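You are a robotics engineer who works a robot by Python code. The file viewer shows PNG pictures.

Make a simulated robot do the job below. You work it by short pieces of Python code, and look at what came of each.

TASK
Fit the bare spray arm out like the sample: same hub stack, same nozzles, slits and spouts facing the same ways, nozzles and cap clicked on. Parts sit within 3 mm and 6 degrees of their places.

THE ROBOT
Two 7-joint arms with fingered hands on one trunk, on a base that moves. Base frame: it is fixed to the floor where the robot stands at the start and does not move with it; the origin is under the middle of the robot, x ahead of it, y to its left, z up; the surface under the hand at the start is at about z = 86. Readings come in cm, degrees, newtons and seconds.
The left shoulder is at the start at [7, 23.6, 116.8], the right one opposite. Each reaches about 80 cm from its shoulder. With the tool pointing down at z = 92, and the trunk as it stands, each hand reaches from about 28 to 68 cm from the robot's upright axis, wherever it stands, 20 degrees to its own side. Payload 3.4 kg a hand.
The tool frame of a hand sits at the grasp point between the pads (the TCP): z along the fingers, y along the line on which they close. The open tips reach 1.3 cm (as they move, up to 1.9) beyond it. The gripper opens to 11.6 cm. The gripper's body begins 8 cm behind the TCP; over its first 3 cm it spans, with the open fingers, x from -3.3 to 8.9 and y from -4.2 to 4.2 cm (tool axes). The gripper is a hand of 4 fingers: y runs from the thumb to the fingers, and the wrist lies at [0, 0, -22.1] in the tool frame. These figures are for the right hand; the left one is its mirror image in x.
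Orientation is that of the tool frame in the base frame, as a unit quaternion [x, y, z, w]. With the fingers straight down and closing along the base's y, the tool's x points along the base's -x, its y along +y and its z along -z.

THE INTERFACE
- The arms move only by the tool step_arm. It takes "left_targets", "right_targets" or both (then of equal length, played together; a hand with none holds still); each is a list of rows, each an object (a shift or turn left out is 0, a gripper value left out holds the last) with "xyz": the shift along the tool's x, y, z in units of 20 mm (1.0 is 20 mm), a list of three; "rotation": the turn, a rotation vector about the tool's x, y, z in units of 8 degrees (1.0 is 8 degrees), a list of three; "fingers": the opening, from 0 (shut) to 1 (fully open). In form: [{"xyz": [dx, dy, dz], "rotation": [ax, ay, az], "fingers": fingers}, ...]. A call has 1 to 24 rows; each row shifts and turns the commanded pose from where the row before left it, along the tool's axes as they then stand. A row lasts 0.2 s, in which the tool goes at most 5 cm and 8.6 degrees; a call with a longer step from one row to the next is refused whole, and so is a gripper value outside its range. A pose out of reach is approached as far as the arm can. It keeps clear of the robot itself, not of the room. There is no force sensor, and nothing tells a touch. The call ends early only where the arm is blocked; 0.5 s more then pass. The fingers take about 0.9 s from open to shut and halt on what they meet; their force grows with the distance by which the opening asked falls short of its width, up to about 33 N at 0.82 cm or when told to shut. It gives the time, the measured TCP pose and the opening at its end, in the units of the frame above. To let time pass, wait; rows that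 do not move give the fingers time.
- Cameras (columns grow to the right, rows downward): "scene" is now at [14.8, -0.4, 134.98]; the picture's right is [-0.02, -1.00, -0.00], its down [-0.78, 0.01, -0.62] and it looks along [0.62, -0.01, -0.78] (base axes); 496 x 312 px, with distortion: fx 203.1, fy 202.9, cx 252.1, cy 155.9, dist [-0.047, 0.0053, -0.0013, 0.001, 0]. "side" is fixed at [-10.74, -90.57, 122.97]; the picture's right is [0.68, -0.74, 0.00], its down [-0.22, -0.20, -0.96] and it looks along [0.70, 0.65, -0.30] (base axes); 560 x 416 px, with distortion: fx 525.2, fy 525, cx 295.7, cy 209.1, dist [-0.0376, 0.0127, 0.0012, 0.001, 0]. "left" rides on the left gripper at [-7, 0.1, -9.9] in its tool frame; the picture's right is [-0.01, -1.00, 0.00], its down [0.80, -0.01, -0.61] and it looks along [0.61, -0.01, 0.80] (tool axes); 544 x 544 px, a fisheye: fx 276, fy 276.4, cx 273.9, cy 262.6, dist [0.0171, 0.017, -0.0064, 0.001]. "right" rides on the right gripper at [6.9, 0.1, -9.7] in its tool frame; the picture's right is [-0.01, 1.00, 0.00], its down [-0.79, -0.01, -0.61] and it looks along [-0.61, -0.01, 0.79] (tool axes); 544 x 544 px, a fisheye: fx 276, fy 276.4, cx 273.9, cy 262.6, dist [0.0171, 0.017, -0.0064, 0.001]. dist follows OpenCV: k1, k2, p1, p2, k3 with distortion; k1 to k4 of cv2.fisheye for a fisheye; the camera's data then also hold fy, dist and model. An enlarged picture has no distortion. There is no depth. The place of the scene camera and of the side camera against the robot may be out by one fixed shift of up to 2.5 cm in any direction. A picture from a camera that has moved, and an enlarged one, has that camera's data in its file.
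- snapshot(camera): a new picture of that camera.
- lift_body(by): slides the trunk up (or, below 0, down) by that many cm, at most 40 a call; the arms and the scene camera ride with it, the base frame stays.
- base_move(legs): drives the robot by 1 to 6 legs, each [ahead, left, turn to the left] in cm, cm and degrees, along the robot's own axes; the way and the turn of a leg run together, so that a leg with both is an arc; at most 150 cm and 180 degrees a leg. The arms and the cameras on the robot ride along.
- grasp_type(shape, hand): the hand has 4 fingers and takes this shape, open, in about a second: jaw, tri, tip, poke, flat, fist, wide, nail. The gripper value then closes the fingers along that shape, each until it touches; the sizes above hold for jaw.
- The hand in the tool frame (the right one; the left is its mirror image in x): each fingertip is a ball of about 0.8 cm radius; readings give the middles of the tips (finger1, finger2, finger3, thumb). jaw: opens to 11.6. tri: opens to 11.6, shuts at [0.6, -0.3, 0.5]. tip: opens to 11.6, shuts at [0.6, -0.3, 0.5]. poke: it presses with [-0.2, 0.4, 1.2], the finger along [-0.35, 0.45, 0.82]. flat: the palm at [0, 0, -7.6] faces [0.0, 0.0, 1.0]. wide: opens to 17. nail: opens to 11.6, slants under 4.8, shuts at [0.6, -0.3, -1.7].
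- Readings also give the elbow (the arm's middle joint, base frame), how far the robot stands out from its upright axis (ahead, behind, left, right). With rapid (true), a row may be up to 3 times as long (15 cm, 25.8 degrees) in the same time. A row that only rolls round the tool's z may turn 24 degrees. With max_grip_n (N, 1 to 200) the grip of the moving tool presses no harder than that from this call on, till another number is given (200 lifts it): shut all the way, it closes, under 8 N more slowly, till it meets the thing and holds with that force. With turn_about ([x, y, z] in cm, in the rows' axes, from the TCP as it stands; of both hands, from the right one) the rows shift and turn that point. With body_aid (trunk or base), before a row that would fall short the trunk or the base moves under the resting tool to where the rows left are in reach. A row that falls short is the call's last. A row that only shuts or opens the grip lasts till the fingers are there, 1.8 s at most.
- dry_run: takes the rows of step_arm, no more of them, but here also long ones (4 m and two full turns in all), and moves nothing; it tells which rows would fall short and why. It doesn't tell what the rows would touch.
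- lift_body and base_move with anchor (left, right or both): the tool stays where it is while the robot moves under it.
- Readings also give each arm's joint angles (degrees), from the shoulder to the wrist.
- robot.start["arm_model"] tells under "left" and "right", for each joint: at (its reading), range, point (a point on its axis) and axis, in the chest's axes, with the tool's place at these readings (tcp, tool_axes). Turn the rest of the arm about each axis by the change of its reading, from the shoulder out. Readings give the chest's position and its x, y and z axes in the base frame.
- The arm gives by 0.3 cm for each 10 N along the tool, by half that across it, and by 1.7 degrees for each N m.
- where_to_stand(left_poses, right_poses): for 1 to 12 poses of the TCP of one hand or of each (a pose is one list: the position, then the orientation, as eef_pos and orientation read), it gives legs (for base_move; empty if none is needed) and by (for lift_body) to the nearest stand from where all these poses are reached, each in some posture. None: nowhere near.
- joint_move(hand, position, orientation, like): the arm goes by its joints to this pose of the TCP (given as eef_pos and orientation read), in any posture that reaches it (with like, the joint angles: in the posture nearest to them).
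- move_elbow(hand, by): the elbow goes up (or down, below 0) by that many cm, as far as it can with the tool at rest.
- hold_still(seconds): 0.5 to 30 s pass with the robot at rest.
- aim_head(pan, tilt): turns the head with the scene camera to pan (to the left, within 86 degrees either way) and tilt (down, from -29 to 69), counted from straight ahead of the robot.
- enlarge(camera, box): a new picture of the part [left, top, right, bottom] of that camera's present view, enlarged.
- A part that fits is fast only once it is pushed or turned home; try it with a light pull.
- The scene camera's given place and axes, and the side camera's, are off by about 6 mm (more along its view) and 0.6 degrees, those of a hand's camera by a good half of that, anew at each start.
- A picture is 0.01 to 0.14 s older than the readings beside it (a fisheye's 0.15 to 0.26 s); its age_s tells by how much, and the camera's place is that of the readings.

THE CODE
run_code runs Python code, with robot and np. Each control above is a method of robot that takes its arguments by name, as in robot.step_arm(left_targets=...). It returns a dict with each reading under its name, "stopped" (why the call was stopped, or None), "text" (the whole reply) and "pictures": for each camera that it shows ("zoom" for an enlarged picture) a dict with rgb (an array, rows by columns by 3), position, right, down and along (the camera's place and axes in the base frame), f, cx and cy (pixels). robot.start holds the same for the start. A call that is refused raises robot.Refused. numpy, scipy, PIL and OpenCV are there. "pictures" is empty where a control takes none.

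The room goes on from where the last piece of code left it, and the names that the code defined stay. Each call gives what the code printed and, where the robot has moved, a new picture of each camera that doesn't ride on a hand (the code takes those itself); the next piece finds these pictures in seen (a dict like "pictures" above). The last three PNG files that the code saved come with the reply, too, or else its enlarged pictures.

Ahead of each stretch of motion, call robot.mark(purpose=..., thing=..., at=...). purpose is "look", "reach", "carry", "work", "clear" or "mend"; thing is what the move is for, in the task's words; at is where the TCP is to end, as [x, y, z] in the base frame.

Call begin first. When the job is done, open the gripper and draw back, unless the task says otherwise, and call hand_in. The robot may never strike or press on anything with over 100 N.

Request:
begin()

```text
The code runs in /workdir/runs/start0.
time_s: 0.0
left_eef_pos: [40.77, -6.07, 119.28]
left_orientation: [0.0, 1.0, 0.001, -0.001]
left_finger_gap: 11.57
left_shape: jaw
left_fingertips: [[-1.87, 6.59, 0.57], [1.85, 6.56, 0.53], [1.88, -6.65, 0.42], [-1.92, -6.55, 0.53]]
left_joint angles: [119.3, 0.2, -80.2, 68.6, -65.0, 108.5, -14.9]
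left_elbow: [30.74, 20.97, 130.68]
right_eef_pos: [35.2, -47.6, 113.18]
right_orientation: [0.0, 1.0, 0.001, 0.0]
right_finger_gap: 11.59
right_shape: jaw
right_fingertips: [[1.9, 6.63, 0.52], [-1.88, 6.64, 0.47], [-1.89, -6.61, 0.5], [1.9, -6.52, 0.5]]
right_joint angles: [24.0, 98.5, 3.7, 101.1, 104.2, -115.4, -77.2]
right_elbow: [7.71, -50.86, 121.83]
trunk travel left (down, up): [-67.5, 26.5]
robot x, y, heading: [0.09, 0.32, 0.0]
stands out: [50.3, 26.3, 28.9, 56.8]
chest position: [0.21, -0.15, 116.89]
chest axes: [[1.0, 0.0, -0.0022], [0.0, 1.0, 0.0019], [0.0022, -0.0019, 1.0]]
head pan, tilt: [-0.9, 51.3]
at 0 s; pictures: scene, side
```

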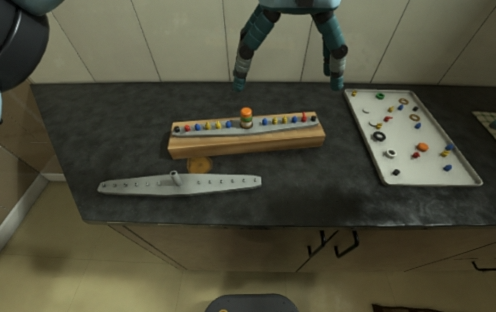

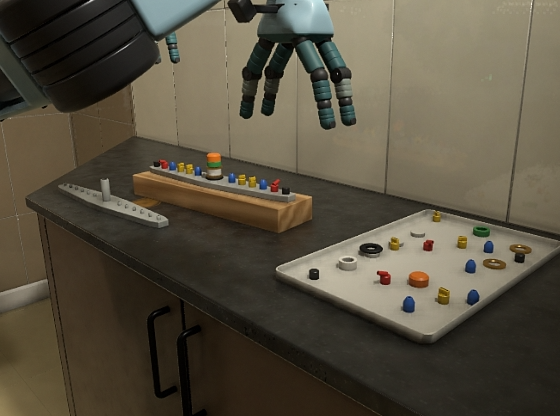

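```python
import numpy as np, cv2, json
from PIL import Image
print(robot.start.keys())
print(robot.start['pictures'].keys())
for k,v in robot.start['pictures'].items():
    print(k,{a:b for a,b in v.items() if a!='rgb'})
print(robot.start['arm_model'])
def save(p,name,scale=1):
    im=Image.fromarray(p['rgb'].astype(np.uint8))
    if scale!=1: im=im.resize((int(im.width*scale),int(im.height*scale)),Image.LANCZOS)
    im.save(name)
r=robot.enlarge(camera='scene',box=[160,95,335,170]); p=r['pictures']['zoom']; print(p['rgb'].shape,{a:b for a,b in p.items() if a!='rgb'}); save(p,'a.png')
r=robot.enlarge(camera='scene',box=[90,155,270,205]); p=r['pictures']['zoom']; print(p['rgb'].shape); save(p,'b.png')
r=robot.enlarge(camera='scene',box=[340,80,490,195]); p=r['pictures']['zoom']; print(p['rgb'].shape); save(p,'c.png')
print(r['text'])
```

```text
dict_keys(['stopped', 'text', 'time_s', 'left_eef_pos', 'left_orientation', 'left_finger_gap', 'left_shape', 'left_fingertips', 'left_joint angles', 'left_elbow', 'right_eef_pos', 'right_orientation', 'right_finger_gap', 'right_shape', 'right_fingertips', 'right_joint angles', 'right_elbow', 'trunk travel left (down, up)', 'robot x, y, heading', 'stands out', 'chest position', 'chest axes', 'head pan, tilt', 'pictures', 'arm_model'])
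dict_keys(['scene', 'right', 'left', 'side'])
scene {'position': array([ 14.8 ,  -0.4 , 134.98]), 'right': array([-0.0152, -0.9999, -0.0019]), 'down': array([-0.7813,  0.013 , -0.624 ]), 'along': array([ 0.6239, -0.008 , -0.7814]), 'f': 203.1, 'cx': 252.1, 'cy': 155.9, 'fy': 202.9, 'dist': array([-0.047 ,  0.0053, -0.0013,  0.001 ,  0.    ]), 'model': 'radial', 'age_s': 0.048}
right {'position': array([ 28.28, -47.61, 123.05]), 'right': array([0.0098, 1.    , 0.0018]), 'down': array([ 0.7964, -0.0088,  0.6047]), 'along': array([ 0.6047, -0.0045, -0.7965]), 'f': 276.0, 'cx': 273.9, 'cy': 262.6, 'fy': 276.4, 'dist': array([ 0.0171,  0.017 , -0.0064,  0.001 ]), 'model': 'fisheye', 'age_s': 0.216}
left {'position': array([ 47.75,  -6.15, 129.05]), 'right': array([ 0.0095, -1.    , -0.0016]), 'down': array([-0.7934, -0.0085,  0.6086]), 'along': array([-0.6086, -0.0046, -0.7935]), 'f': 276.0, 'cx': 273.9, 'cy': 262.6, 'fy': 276.4, 'dist': array([ 0.0171,  0.017 , -0.0064,  0.001 ]), 'model': 'fisheye', 'age_s': 0.166}
side {'position': array([-10.74, -90.57, 122.97]), 'right': array([ 0.6779, -0.7352,  0.    ]), 'down': array([-0.2173, -0.2003, -0.9553]), 'along': array([ 0.7023,  0.6476, -0.2955]), 'f': 525.2, 'cx': 295.7, 'cy': 209.1, 'fy': 525.0, 'dist': array([-0.0376,  0.0127,  0.0012,  0.001 ,  0.    ]), 'model': 'radial', 'age_s': 0.031}
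{'left': {'at': [119.3, 0.19, -80.21, 68.56, -65.05, 108.5, -14.93], 'range': [[-66.0, 170.0], [-23.0, 147.0], [-147.0, 147.0], [2.0, 144.0], [-164.0, 164.0], [-115.0, 115.0], [-172.0, 172.0]], 'point': [[6.75, 17.14, -0.01], [6.75, 23.83, -0.02], [13.89, 23.87, 4.01], [30.34, 21.12, 13.85], [35.11, 13.28, 18.11], [40.13, -5.62, 24.73], [40.15, -5.63, 19.23]], 'axis': [[0.0, -1.0, 0.0019], [-0.4912, 0.0017, 0.871], [-0.871, -0.0042, -0.4912], [0.4846, -0.1716, -0.8577], [-0.2433, 0.9154, -0.3206], [0.9662, 0.2577, 0.0024], [-0.0033, 0.0028, 1.0]], 'slides': [False, False, False, False, False, False, False], 'tcp': [40.21, -5.68, 2.59], 'tool_axes': [[-1.0, -0.0001, -0.0033], [-0.0001, 1.0, -0.0028], [0.0033, -0.0028, -1.0]]}, 'right': {'at': [24.0, 98.49, 3.73, 101.1, 104.15, -115.41, -77.24], 'range': [[-66.0, 170.0], [-23.0, 147.0], [-147.0, 147.0], [2.0, 144.0], [-164.0, 164.0], [-115.0, 115.0], [-172.0, 172.0]], 'point': [[6.75, -16.7, 0.06], [6.75, -23.39, 0.07], [6.25, -31.5, 1.19], [7.63, -50.4, 5.14], [16.49, -51.23, 9.98], [34.65, -47.08, 18.88], [34.66, -47.1, 13.38]], 'axis': [[0.0, -1.0, 0.0019], [-0.9127, -0.0008, -0.4086], [-0.0604, -0.9888, 0.1367], [-0.4627, 0.1491, 0.8739], [0.8796, 0.2006, 0.4314], [0.2208, -0.9753, 0.0035], [0.0032, -0.0028, -1.0]], 'slides': [False, False, False, False, False, False, False], 'tcp': [34.72, -47.15, -3.26], 'tool_axes': [[-1.0, 0.0, -0.0032], [0.0, 1.0, -0.0028], [0.0032, -0.0028, -1.0]]}}
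(312, 496, 3) {'position': array([ 14.8 ,  -0.4 , 134.98]), 'right': array([-0.0152, -0.9999, -0.0019]), 'down': array([-0.7813,  0.013 , -0.624 ]), 'along': array([ 0.6239, -0.008 , -0.7814]), 'f': 568.6, 'cx': 261.6, 'cy': 222.0, 'age_s': 0.048}
(312, 496, 3)
(312, 496, 3)
2.54 times; it has an f, cx and cy of its own
at 0 s; pictures: a.png, b.png, c.png
```

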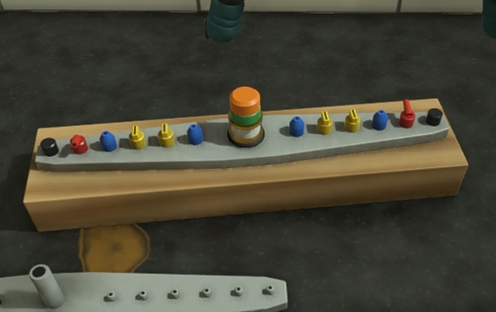

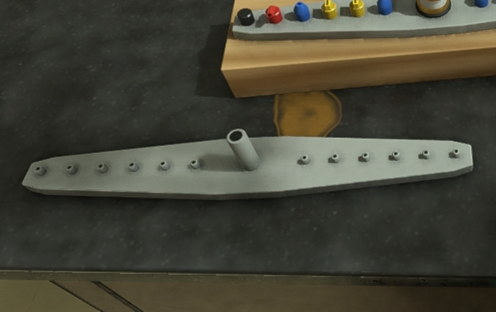

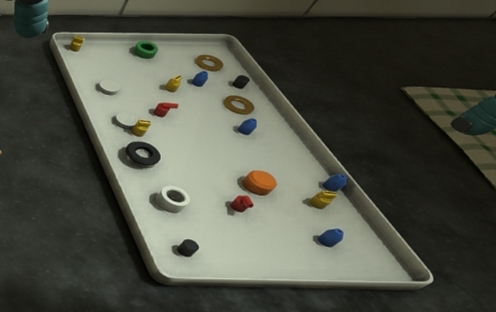

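```python
def zoom(cam,box,name=None,scale=2):
    r=robot.enlarge(camera=cam,box=box); p=r['pictures']['zoom']
    if name: save(p,name,scale)
    return p
Z={}
Z['s1']=zoom('scene',[166,100,248,152],'a.png')
Z['s2']=zoom('scene',[206,98,288,150],'b.png')
Z['s3']=zoom('scene',[248,96,330,148],'c.png')
```

```text
at 0 s; pictures: a.png, b.png, c.png
```

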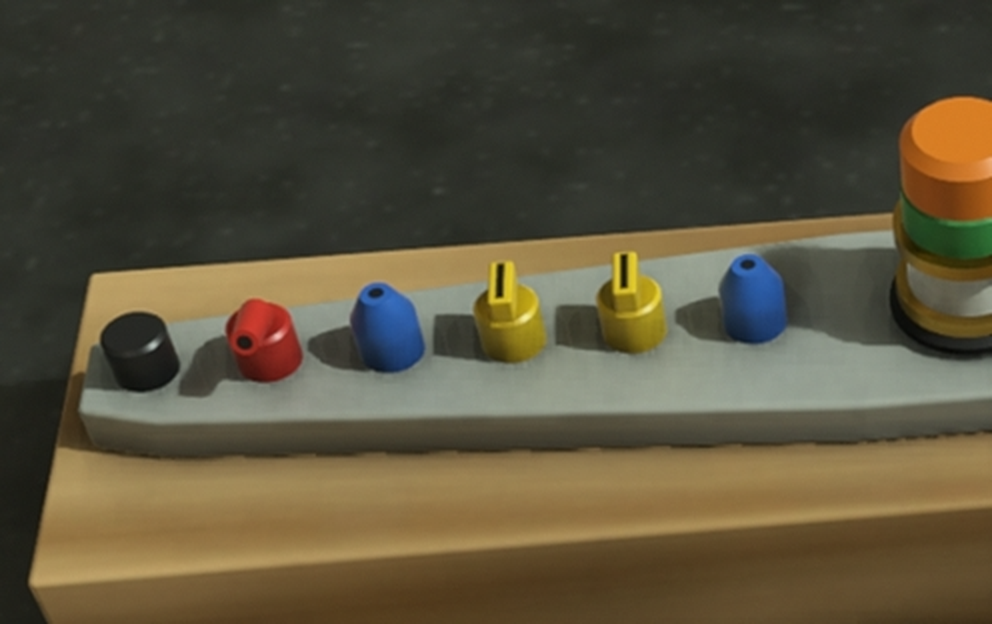

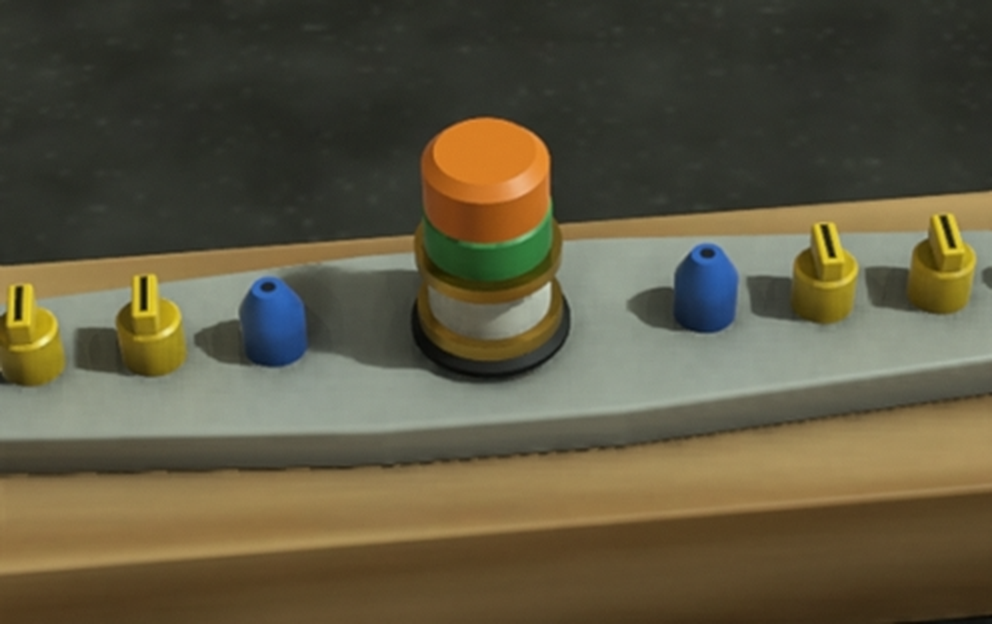

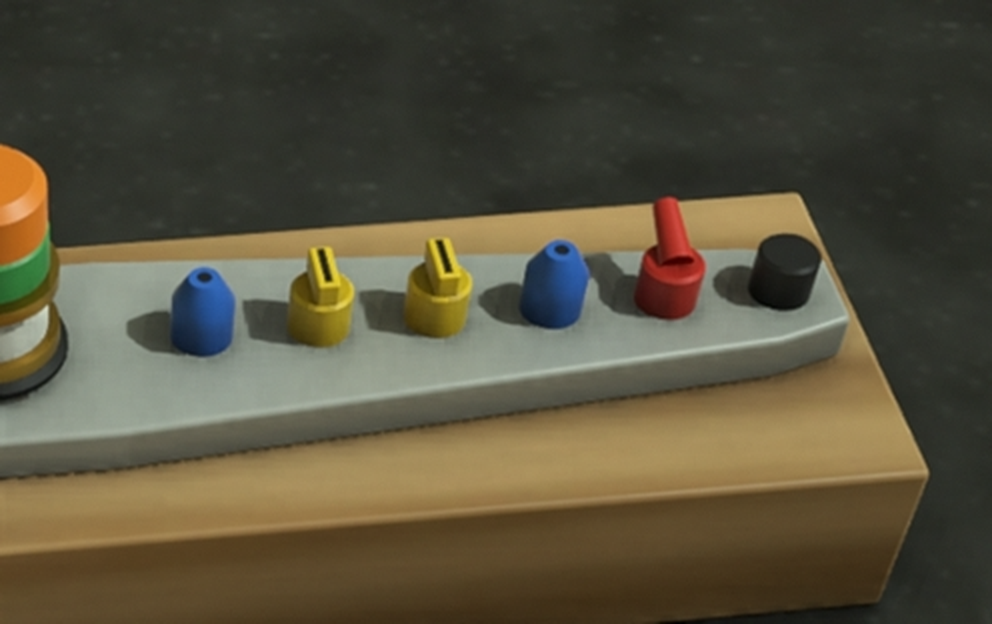

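```python
Z['d1']=zoom('side',[140,130,233,199],'a.png')
Z['d2']=zoom('side',[210,145,303,214],'b.png')
Z['d3']=zoom('side',[50,160,180,240],'c.png')
```

```text
at 0 s; pictures: a.png, b.png, c.png
```

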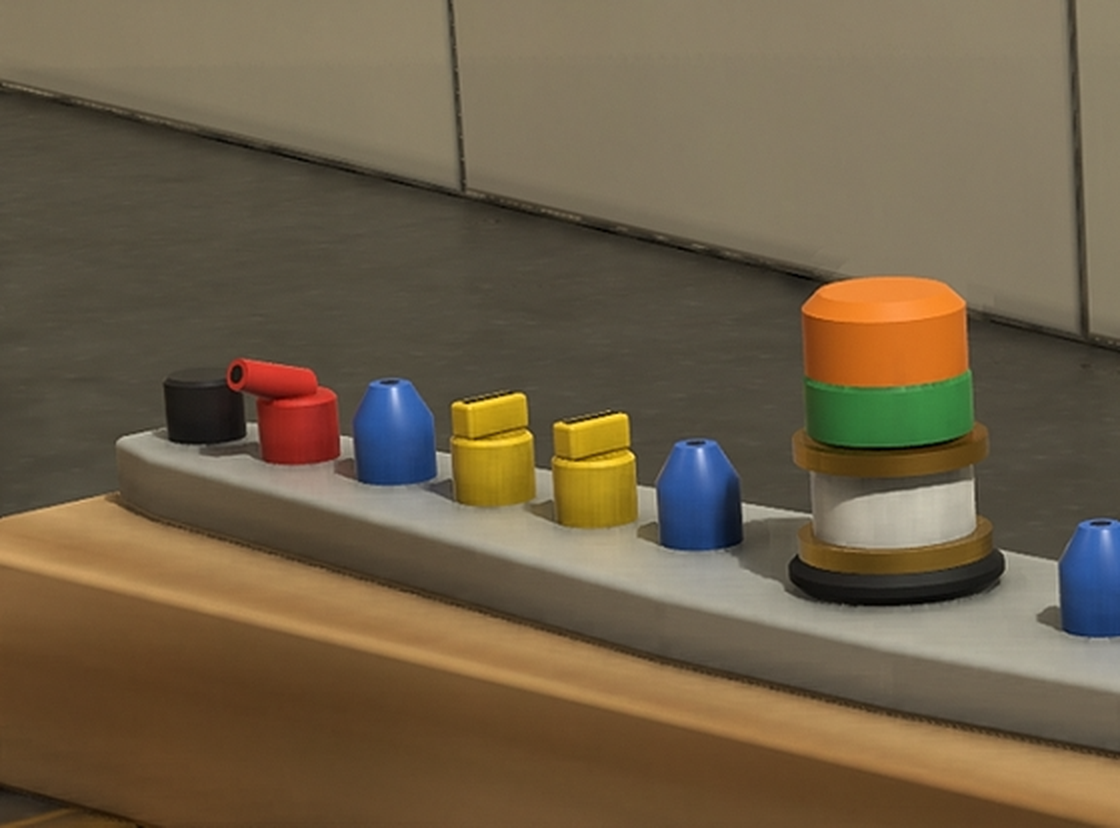

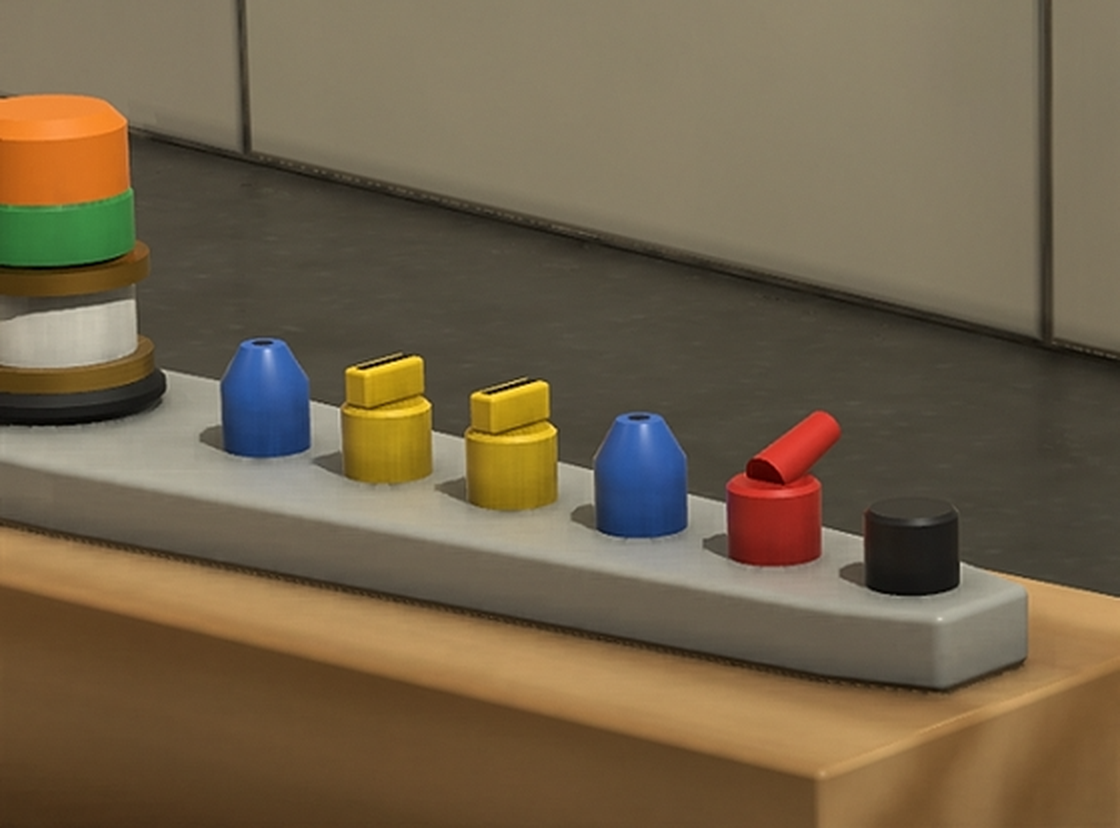

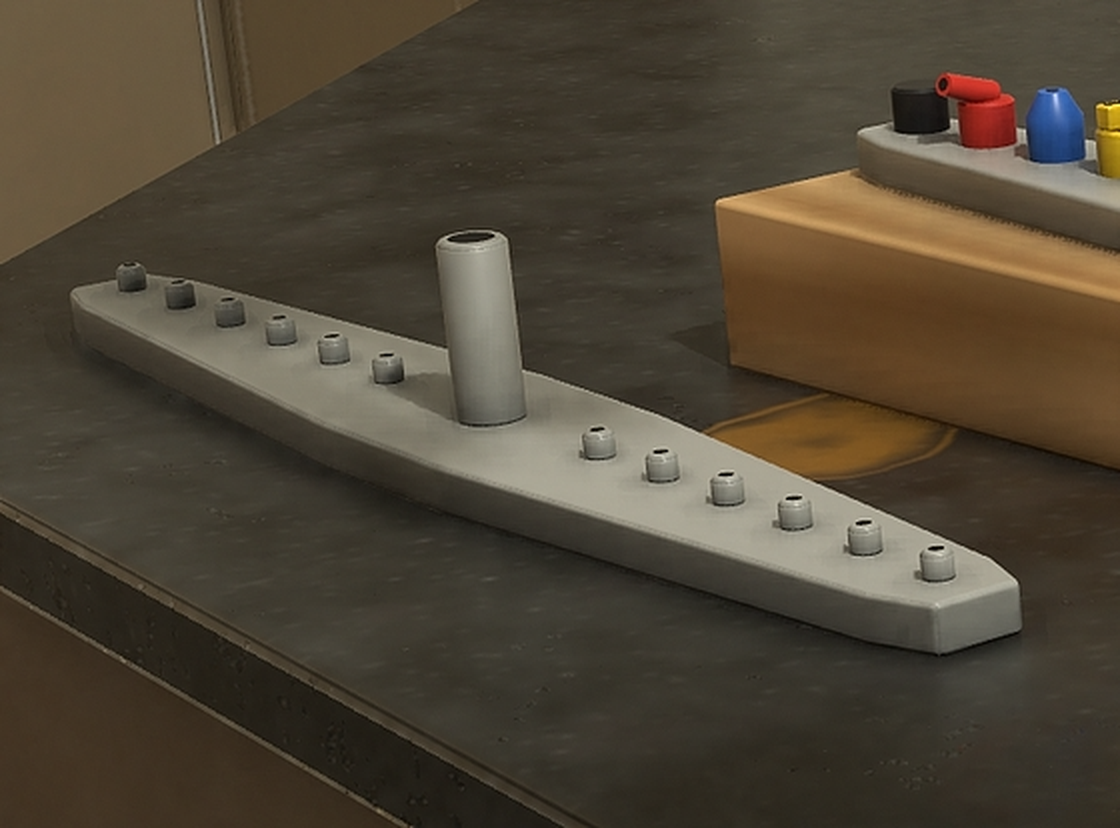

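```python
Z['t1']=zoom('side',[295,215,415,305],'a.png')
Z['t2']=zoom('side',[380,240,500,330],'b.png')
Z['t3']=zoom('side',[400,195,540,290],'c.png')
```

```text
at 0 s; pictures: a.png, b.png, c.png
```

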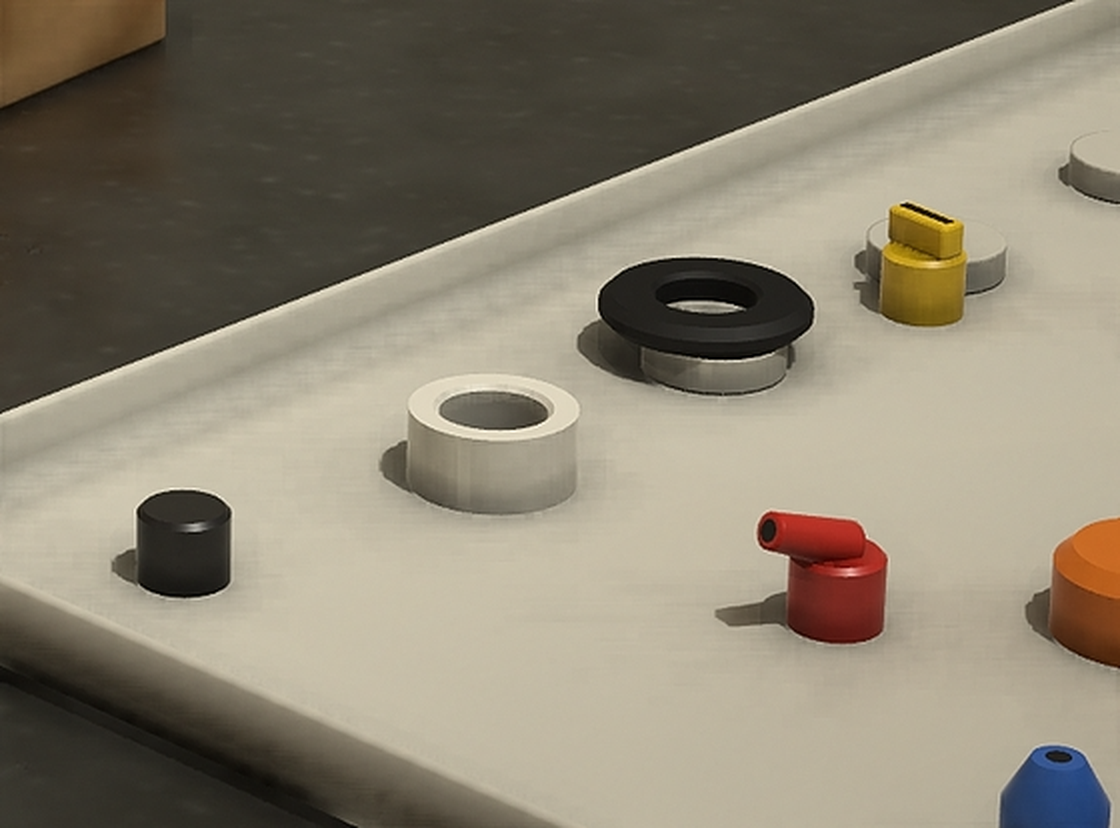

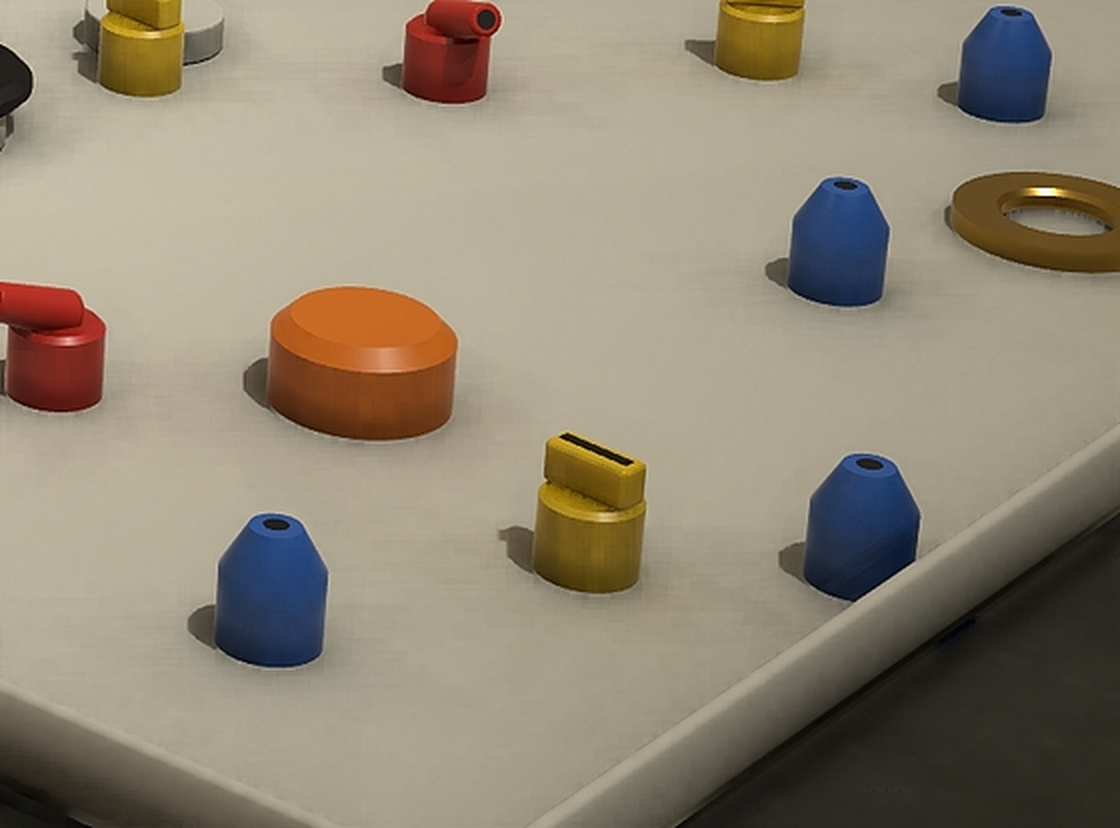

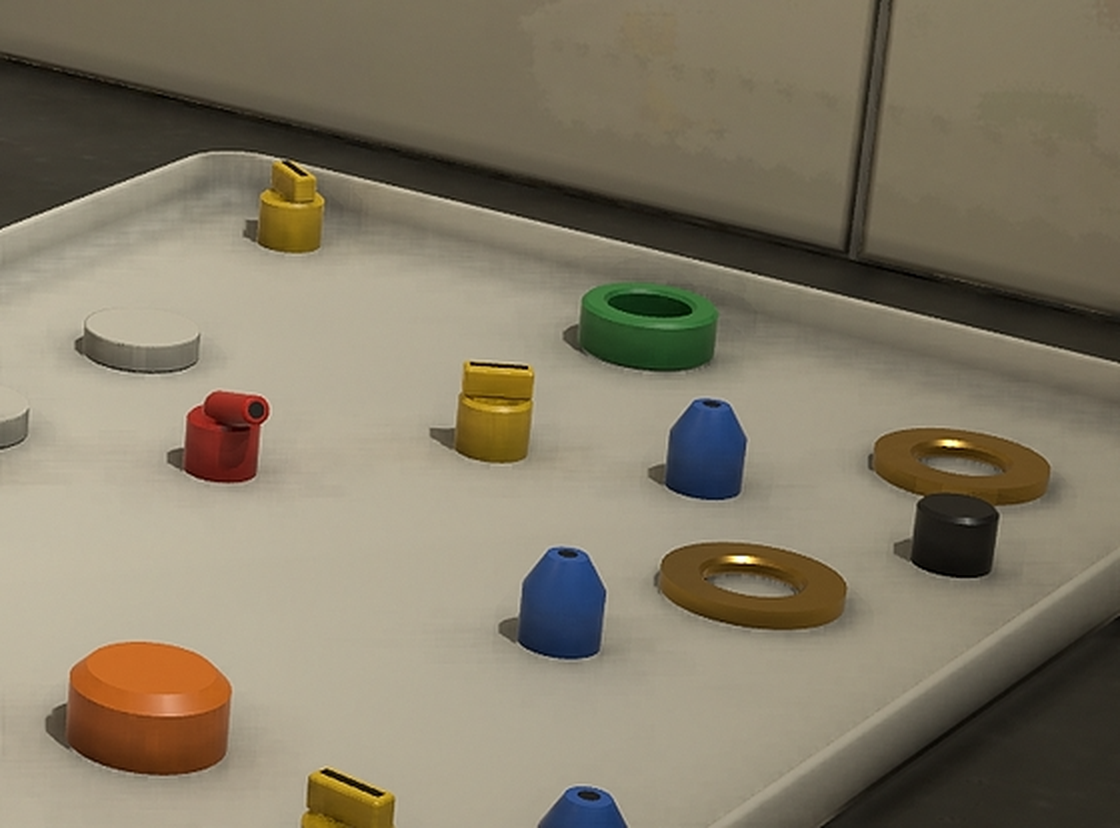

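```python
from scipy.spatial.transform import Rotation as Rot
from scipy.optimize import least_squares
def ray(p,u,v,s=1):
    u=(u+0.5)/s-0.5; v=(v+0.5)/s-0.5
    fx=p['f']; fy=p.get('fy',fx)
    K=np.array([[fx,0,p['cx']],[0,fy,p['cy']],[0,0,1.]])
    pt=np.array([[[u,v]]],float)
    if p.get('model')=='fisheye':
        x,y=cv2.fisheye.undistortPoints(pt,K,np.array(p['dist'],float))[0,0]
    elif p.get('model')=='radial':
        x,y=cv2.undistortPoints(pt,K,np.array(p['dist'],float))[0,0]
    else:
        x,y=(u-p['cx'])/fx,(v-p['cy'])/fy
    d=x*np.array(p['right'])+y*np.array(p['down'])+np.array(p['along'])
    return np.array(p['position'],float),d/np.linalg.norm(d)
def proj(p,P,s=1):
    P=np.atleast_2d(np.array(P,float))-p['position']
    C=np.stack([P@p['right'],P@p['down'],P@p['along']],1)
    fx=p['f']; fy=p.get('fy',fx)
    x=C[:,0]/C[:,2]; y=C[:,1]/C[:,2]
    if p.get('model')=='fisheye':
        r=np.hypot(C[:,0],C[:,1]); th=np.arctan2(r,C[:,2]); k=p['dist']
        td=th*(1+k[0]*th**2+k[1]*th**4+k[2]*th**6+k[3]*th**8)
        x=td*C[:,0]/np.maximum(r,1e-9); y=td*C[:,1]/np.maximum(r,1e-9)
    elif p.get('model')=='radial':
        k1,k2,p1,p2,k3=p['dist']; r2=x*x+y*y; f=1+k1*r2+k2*r2**2+k3*r2**3
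        x,y=x*f+2*p1*x*y+p2*(r2+2*x*x), y*f+p1*(r2+2*y*y)+2*p2*x*y
    uv=np.stack([fx*x+p['cx'],fy*y+p['cy']],1)
    return (uv+0.5)*s-0.5
def onz(p,u,v,z,s=1):
    o,d=ray(p,u,v,s); return o+d*(z-o[2])/d[2]
def tri(rays):
    A=np.zeros((3,3));b=np.zeros(3)
    for o,d in rays:
        M=np.eye(3)-np.outer(d,d);A+=M;b+=M@o
    P=np.linalg.solve(A,b)
    return P,[float(np.linalg.norm(np.cross(P-o,d))) for o,d in rays]
np.set_printoptions(precision=3,suppress=True,linewidth=160)
r=robot.snapshot(camera='right'); R0=r['pictures']['right']; save(R0,'a.png',2)
r=robot.snapshot(camera='left'); L0=r['pictures']['left']; save(L0,'b.png',2)
S0=robot.start['pictures']['scene']; D0=robot.start['pictures']['side']
for n,(u,v) in dict(armL=(104,186),armR=(257,180),hub=(178,186),blk=(396,174),y=(354,95),blue=(447,170),tr=(483,185)).items():
    print(n,onz(S0,u,v,87))
```

```text
armL [43.045 40.391 87.   ]
armR [44.555 -2.115 87.   ]
hub [42.926 19.469 87.   ]
blk [ 45.699 -42.14   87.   ]
y [ 83.905 -42.528  87.   ]
blue [ 46.684 -58.573  87.   ]
tr [ 41.274 -66.293  87.   ]
at 0 s; pictures: a.png, b.png
```

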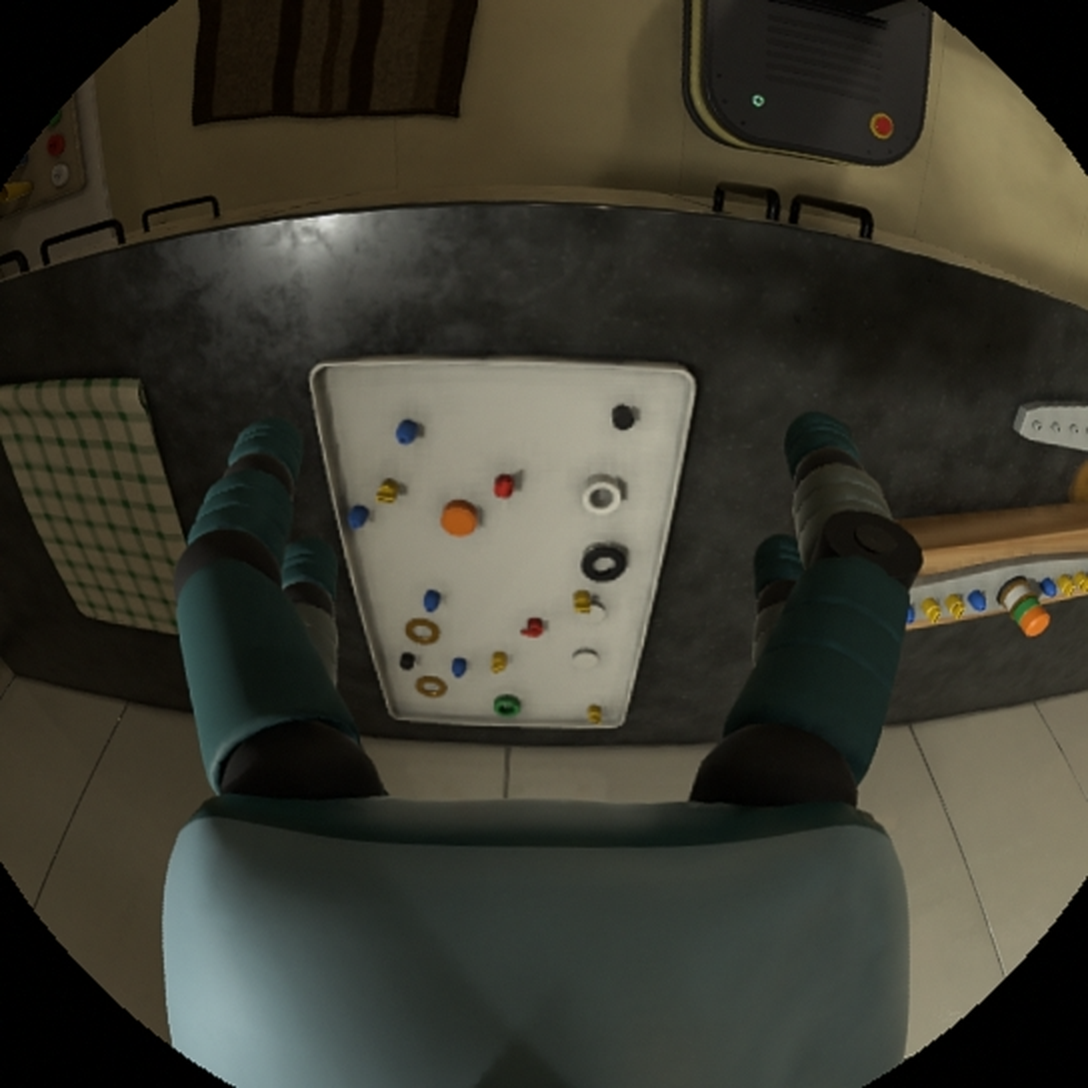

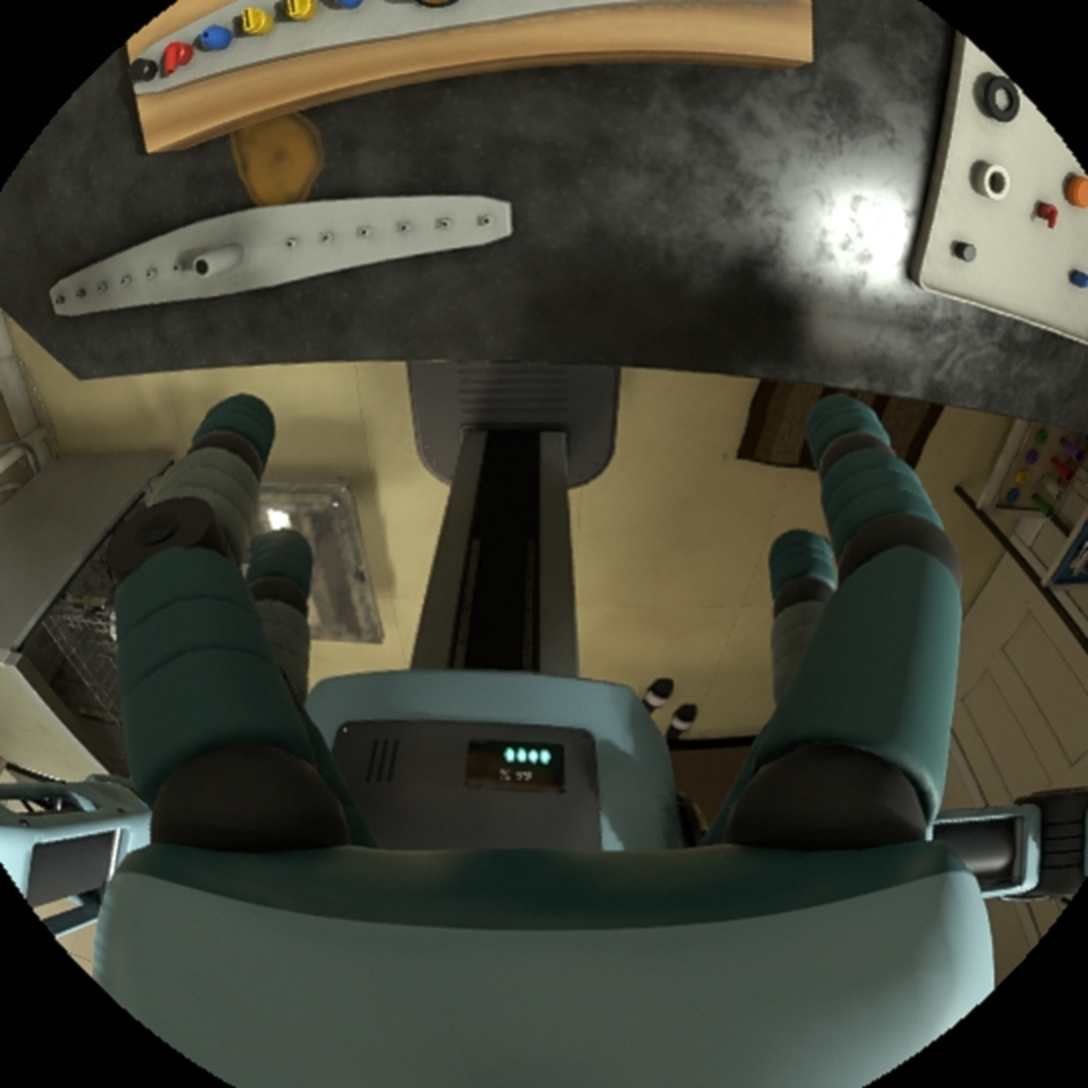

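```python
Z['r1']=zoom('right',[160,185,340,365],'a.png')
Z['l1']=zoom('left',[20,70,160,210],'b.png')
Z['l2']=zoom('left',[130,50,270,190],'c.png')
for k in ['r1','l1','l2']: print({a:b for a,b in Z[k].items() if a!='rgb'})
```

```text
{'position': array([ 28.28, -47.61, 123.05]), 'right': array([0.01 , 1.   , 0.002]), 'down': array([ 0.796, -0.009,  0.605]), 'along': array([ 0.605, -0.004, -0.796]), 'f': 760.6, 'cx': 348.6, 'cy': 231.5, 'age_s': 0.216}
{'position': array([ 47.75,  -6.15, 129.05]), 'right': array([ 0.009, -1.   , -0.002]), 'down': array([-0.793, -0.009,  0.609]), 'along': array([-0.609, -0.005, -0.793]), 'f': 463.4, 'cx': 748.3, 'cy': 602.4, 'age_s': 0.166}
{'position': array([ 47.75,  -6.15, 129.05]), 'right': array([ 0.009, -1.   , -0.002]), 'down': array([-0.793, -0.009,  0.609]), 'along': array([-0.609, -0.005, -0.793]), 'f': 685.8, 'cx': 523.7, 'cy': 728.0, 'age_s': 0.166}
at 0 s; pictures: a.png, b.png, c.png
```

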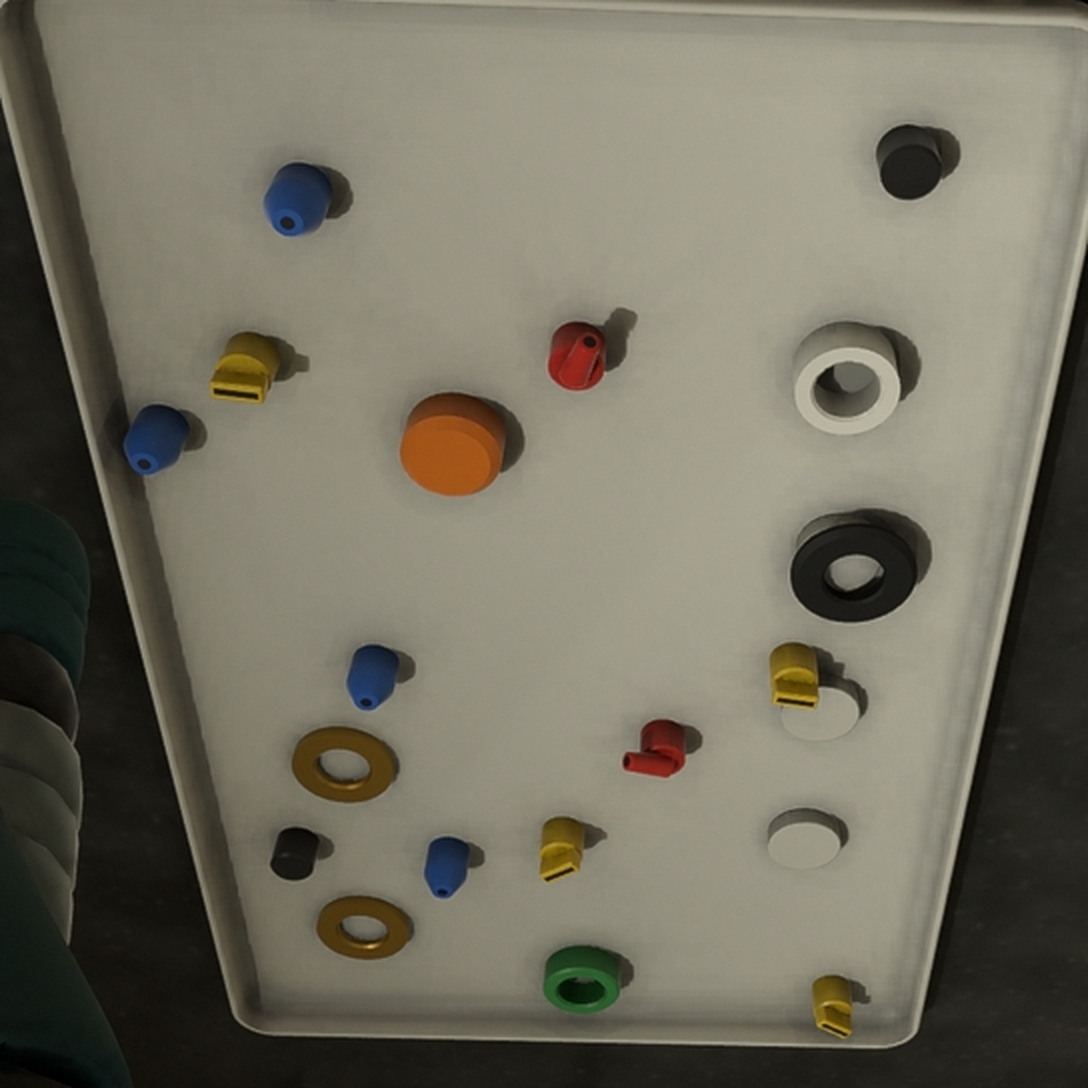

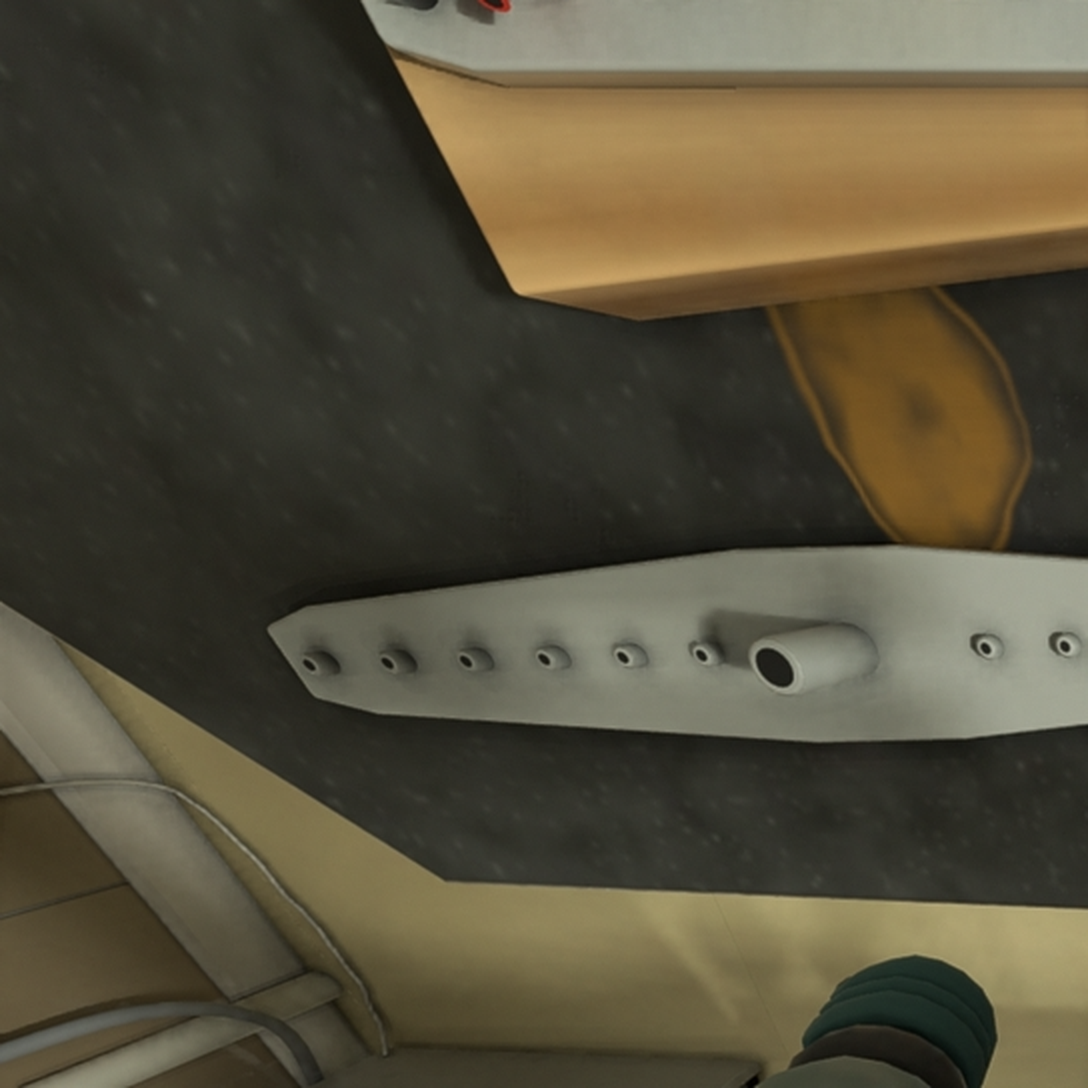

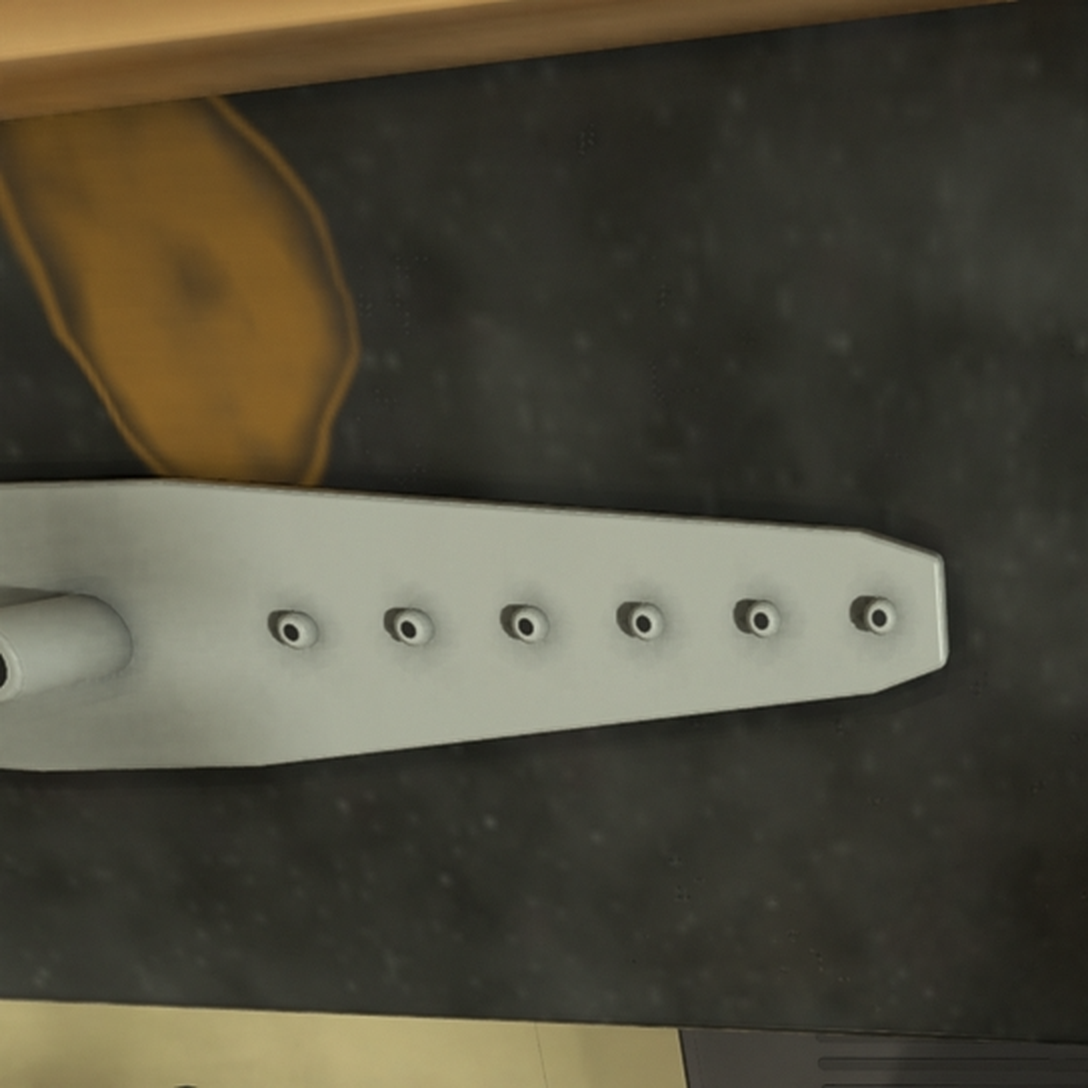

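```python
Z['sa']=zoom('scene',[90,155,270,205]); Z['st']=zoom('scene',[340,80,490,195])
def darkblob(p,u,v,s=1,rad=8,frac=0.5):
    u=(u+0.5)/s-0.5; v=(v+0.5)/s-0.5
    g=p['rgb'].astype(float).max(2)
    x0,y0=max(int(u-rad),0),max(int(v-rad),0)
    w=g[y0:int(v+rad)+2,x0:int(u+rad)+2]
    yy,xx=np.mgrid[:w.shape[0],:w.shape[1]]
    near=np.hypot(xx+x0-u,yy+y0-v)<=max(rad*0.45,1.5)
    i=np.argmin(np.where(near,w,999)); iy,ix=np.unravel_index(i,w.shape)
    lo=w[iy,ix]; hi=np.percentile(w,70); th=lo+(hi-lo)*frac
    n,lab=cv2.connectedComponents((w<th).astype(np.uint8))
    m=lab==lab[iy,ix]
    wt=np.clip(th-w,0,(th-lo)*0.6)*m
    return (wt*xx).sum()/wt.sum()+x0,(wt*yy).sum()/wt.sum()+y0,m.sum()
obs={}
def add(n,k,u,v,s=2): obs.setdefault(n,[]).append((k,(u+0.5)/s-0.5,(v+0.5)/s-0.5))
for i,(u,v) in enumerate([(310,664),(389,661),(467,659),(544,657),(622,655),(700,653)]): add('st%d'%i,'l1',u,v)
for i,(u,v) in enumerate([(291,632),(408,627),(525,625),(643,623),(761,621),(879,617)]): add('st%d'%(i+6),'l2',u,v)
add('post','l1',774,666)
for i,(u,v) in enumerate([(129,264),(178,281),(227,298),(279,316),(332,335),(387,354),(598,429),(661,451),(727,474),(794,498),(864,523),(936,548)]): add('st%d'%i,'d3',u,v)
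add('post','d3',471,237)
for n,(u,v) in dict(b1=(288,222),b2=(144,464),b3=(366,703),b4=(443,892),y1=(236,392),y2=(795,700),y3=(559,873),y4=(835,1028),k1=(909,172),k2=(293,862),cap=(450,457),wh=(846,388),seal=(854,575),w1=(343,767),w2=(363,930),gr=(581,985),r1=(589,341),r2=(628,761)).items(): add(n,'r1',u,v)
for n,(u,v) in dict(b1=(276,524),b2=(869,464),b3=(845,184),b4=(1010,12),y1=(597,448),cap=(366,317),r2=(485,20)).items(): add(n,'t2',u,v)
for n,(u,v) in dict(k1=(184,506),wh=(494,407),seal=(706,290),y2=(926,212),r1=(768,531)).items(): add(n,'t1',u,v)
for n,(u,v) in dict(y3=(499,366),y4=(294,168),gr=(649,303),w1=(754,575),w2=(962,457),k2=(957,508)).items(): add(n,'t3',u,v)
P0={}
for n,o in obs.items():
    P,e=tri([ray(Z[k],u,v) for k,u,v in o]); P0[n]=P; print(n,P,np.round(e,2))
```

```text
st0 [42.506 36.22  91.182] [0.06 0.06]
st1 [42.622 33.36  91.154] [0.06 0.06]
st2 [42.715 30.542 91.14 ] [0.06 0.06]
st3 [42.83  27.746 91.116] [0.02 0.02]
st4 [42.936 24.943 91.076] [0.01 0.01]
st5 [43.048 22.129 91.051] [0.04 0.04]
st6 [43.375 11.918 90.929] [0.16 0.16]
st7 [43.506  9.101 90.879] [0.16 0.16]
st8 [43.611  6.272 90.837] [0.21 0.21]
st9 [43.701  3.433 90.788] [0.25 0.25]
st10 [43.796  0.588 90.731] [0.29 0.29]
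st11 [43.915 -2.252 90.683] [0.3 0.3]
post [43.202 16.924 95.137] [0.02 0.02]
b1 [ 46.249 -58.06   90.417] [0.66 0.66]
b2 [ 53.991 -63.542  90.186] [0.88 0.88]
b3 [ 63.341 -58.742  90.415] [0.98 0.98]
b4 [ 73.    -57.453  90.403] [1.1 1.1]
y1 [ 51.39  -60.412  90.431] [0.83 0.83]
y2 [ 62.276 -45.414  91.237] [0.82 0.82]
y3 [ 71.574 -53.262  90.667] [1.06 1.06]
y4 [ 80.493 -43.437  91.043] [1.11 1.11]
k1 [ 44.598 -42.951  90.685] [0.27 0.27]
k2 [ 72.598 -62.904  89.494] [1.21 1.21]
cap [ 53.784 -55.069  90.185] [0.84 0.84]
wh [ 50.9   -44.265  90.744] [0.52 0.52]
seal [ 57.599 -43.808  90.713] [0.72 0.72]
w1 [ 68.252 -60.554  88.806] [1.1 1.1]
w2 [ 77.624 -61.257  88.731] [1.2 1.2]
gr [ 79.655 -53.079  89.835] [1.24 1.24]
r1 [ 49.397 -50.86   90.849] [0.59 0.59]
r2 [ 65.639 -50.633  90.76 ] [0.93 0.93]
at 0 s; pictures: 019_zoom.png, 020_zoom.png
```

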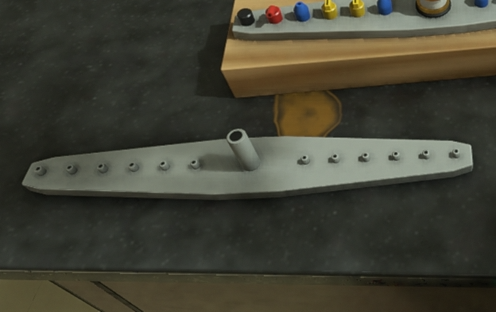

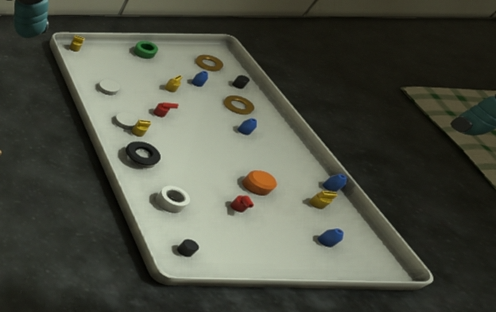

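```python
Z['sa1']=zoom('scene',[96,160,186,205],'a.png')
Z['sa2']=zoom('scene',[176,156,266,205],'b.png')
Z['st1']=zoom('scene',[370,130,470,185],'c.png')
```

```text
at 0 s; pictures: a.png, b.png, c.png
```

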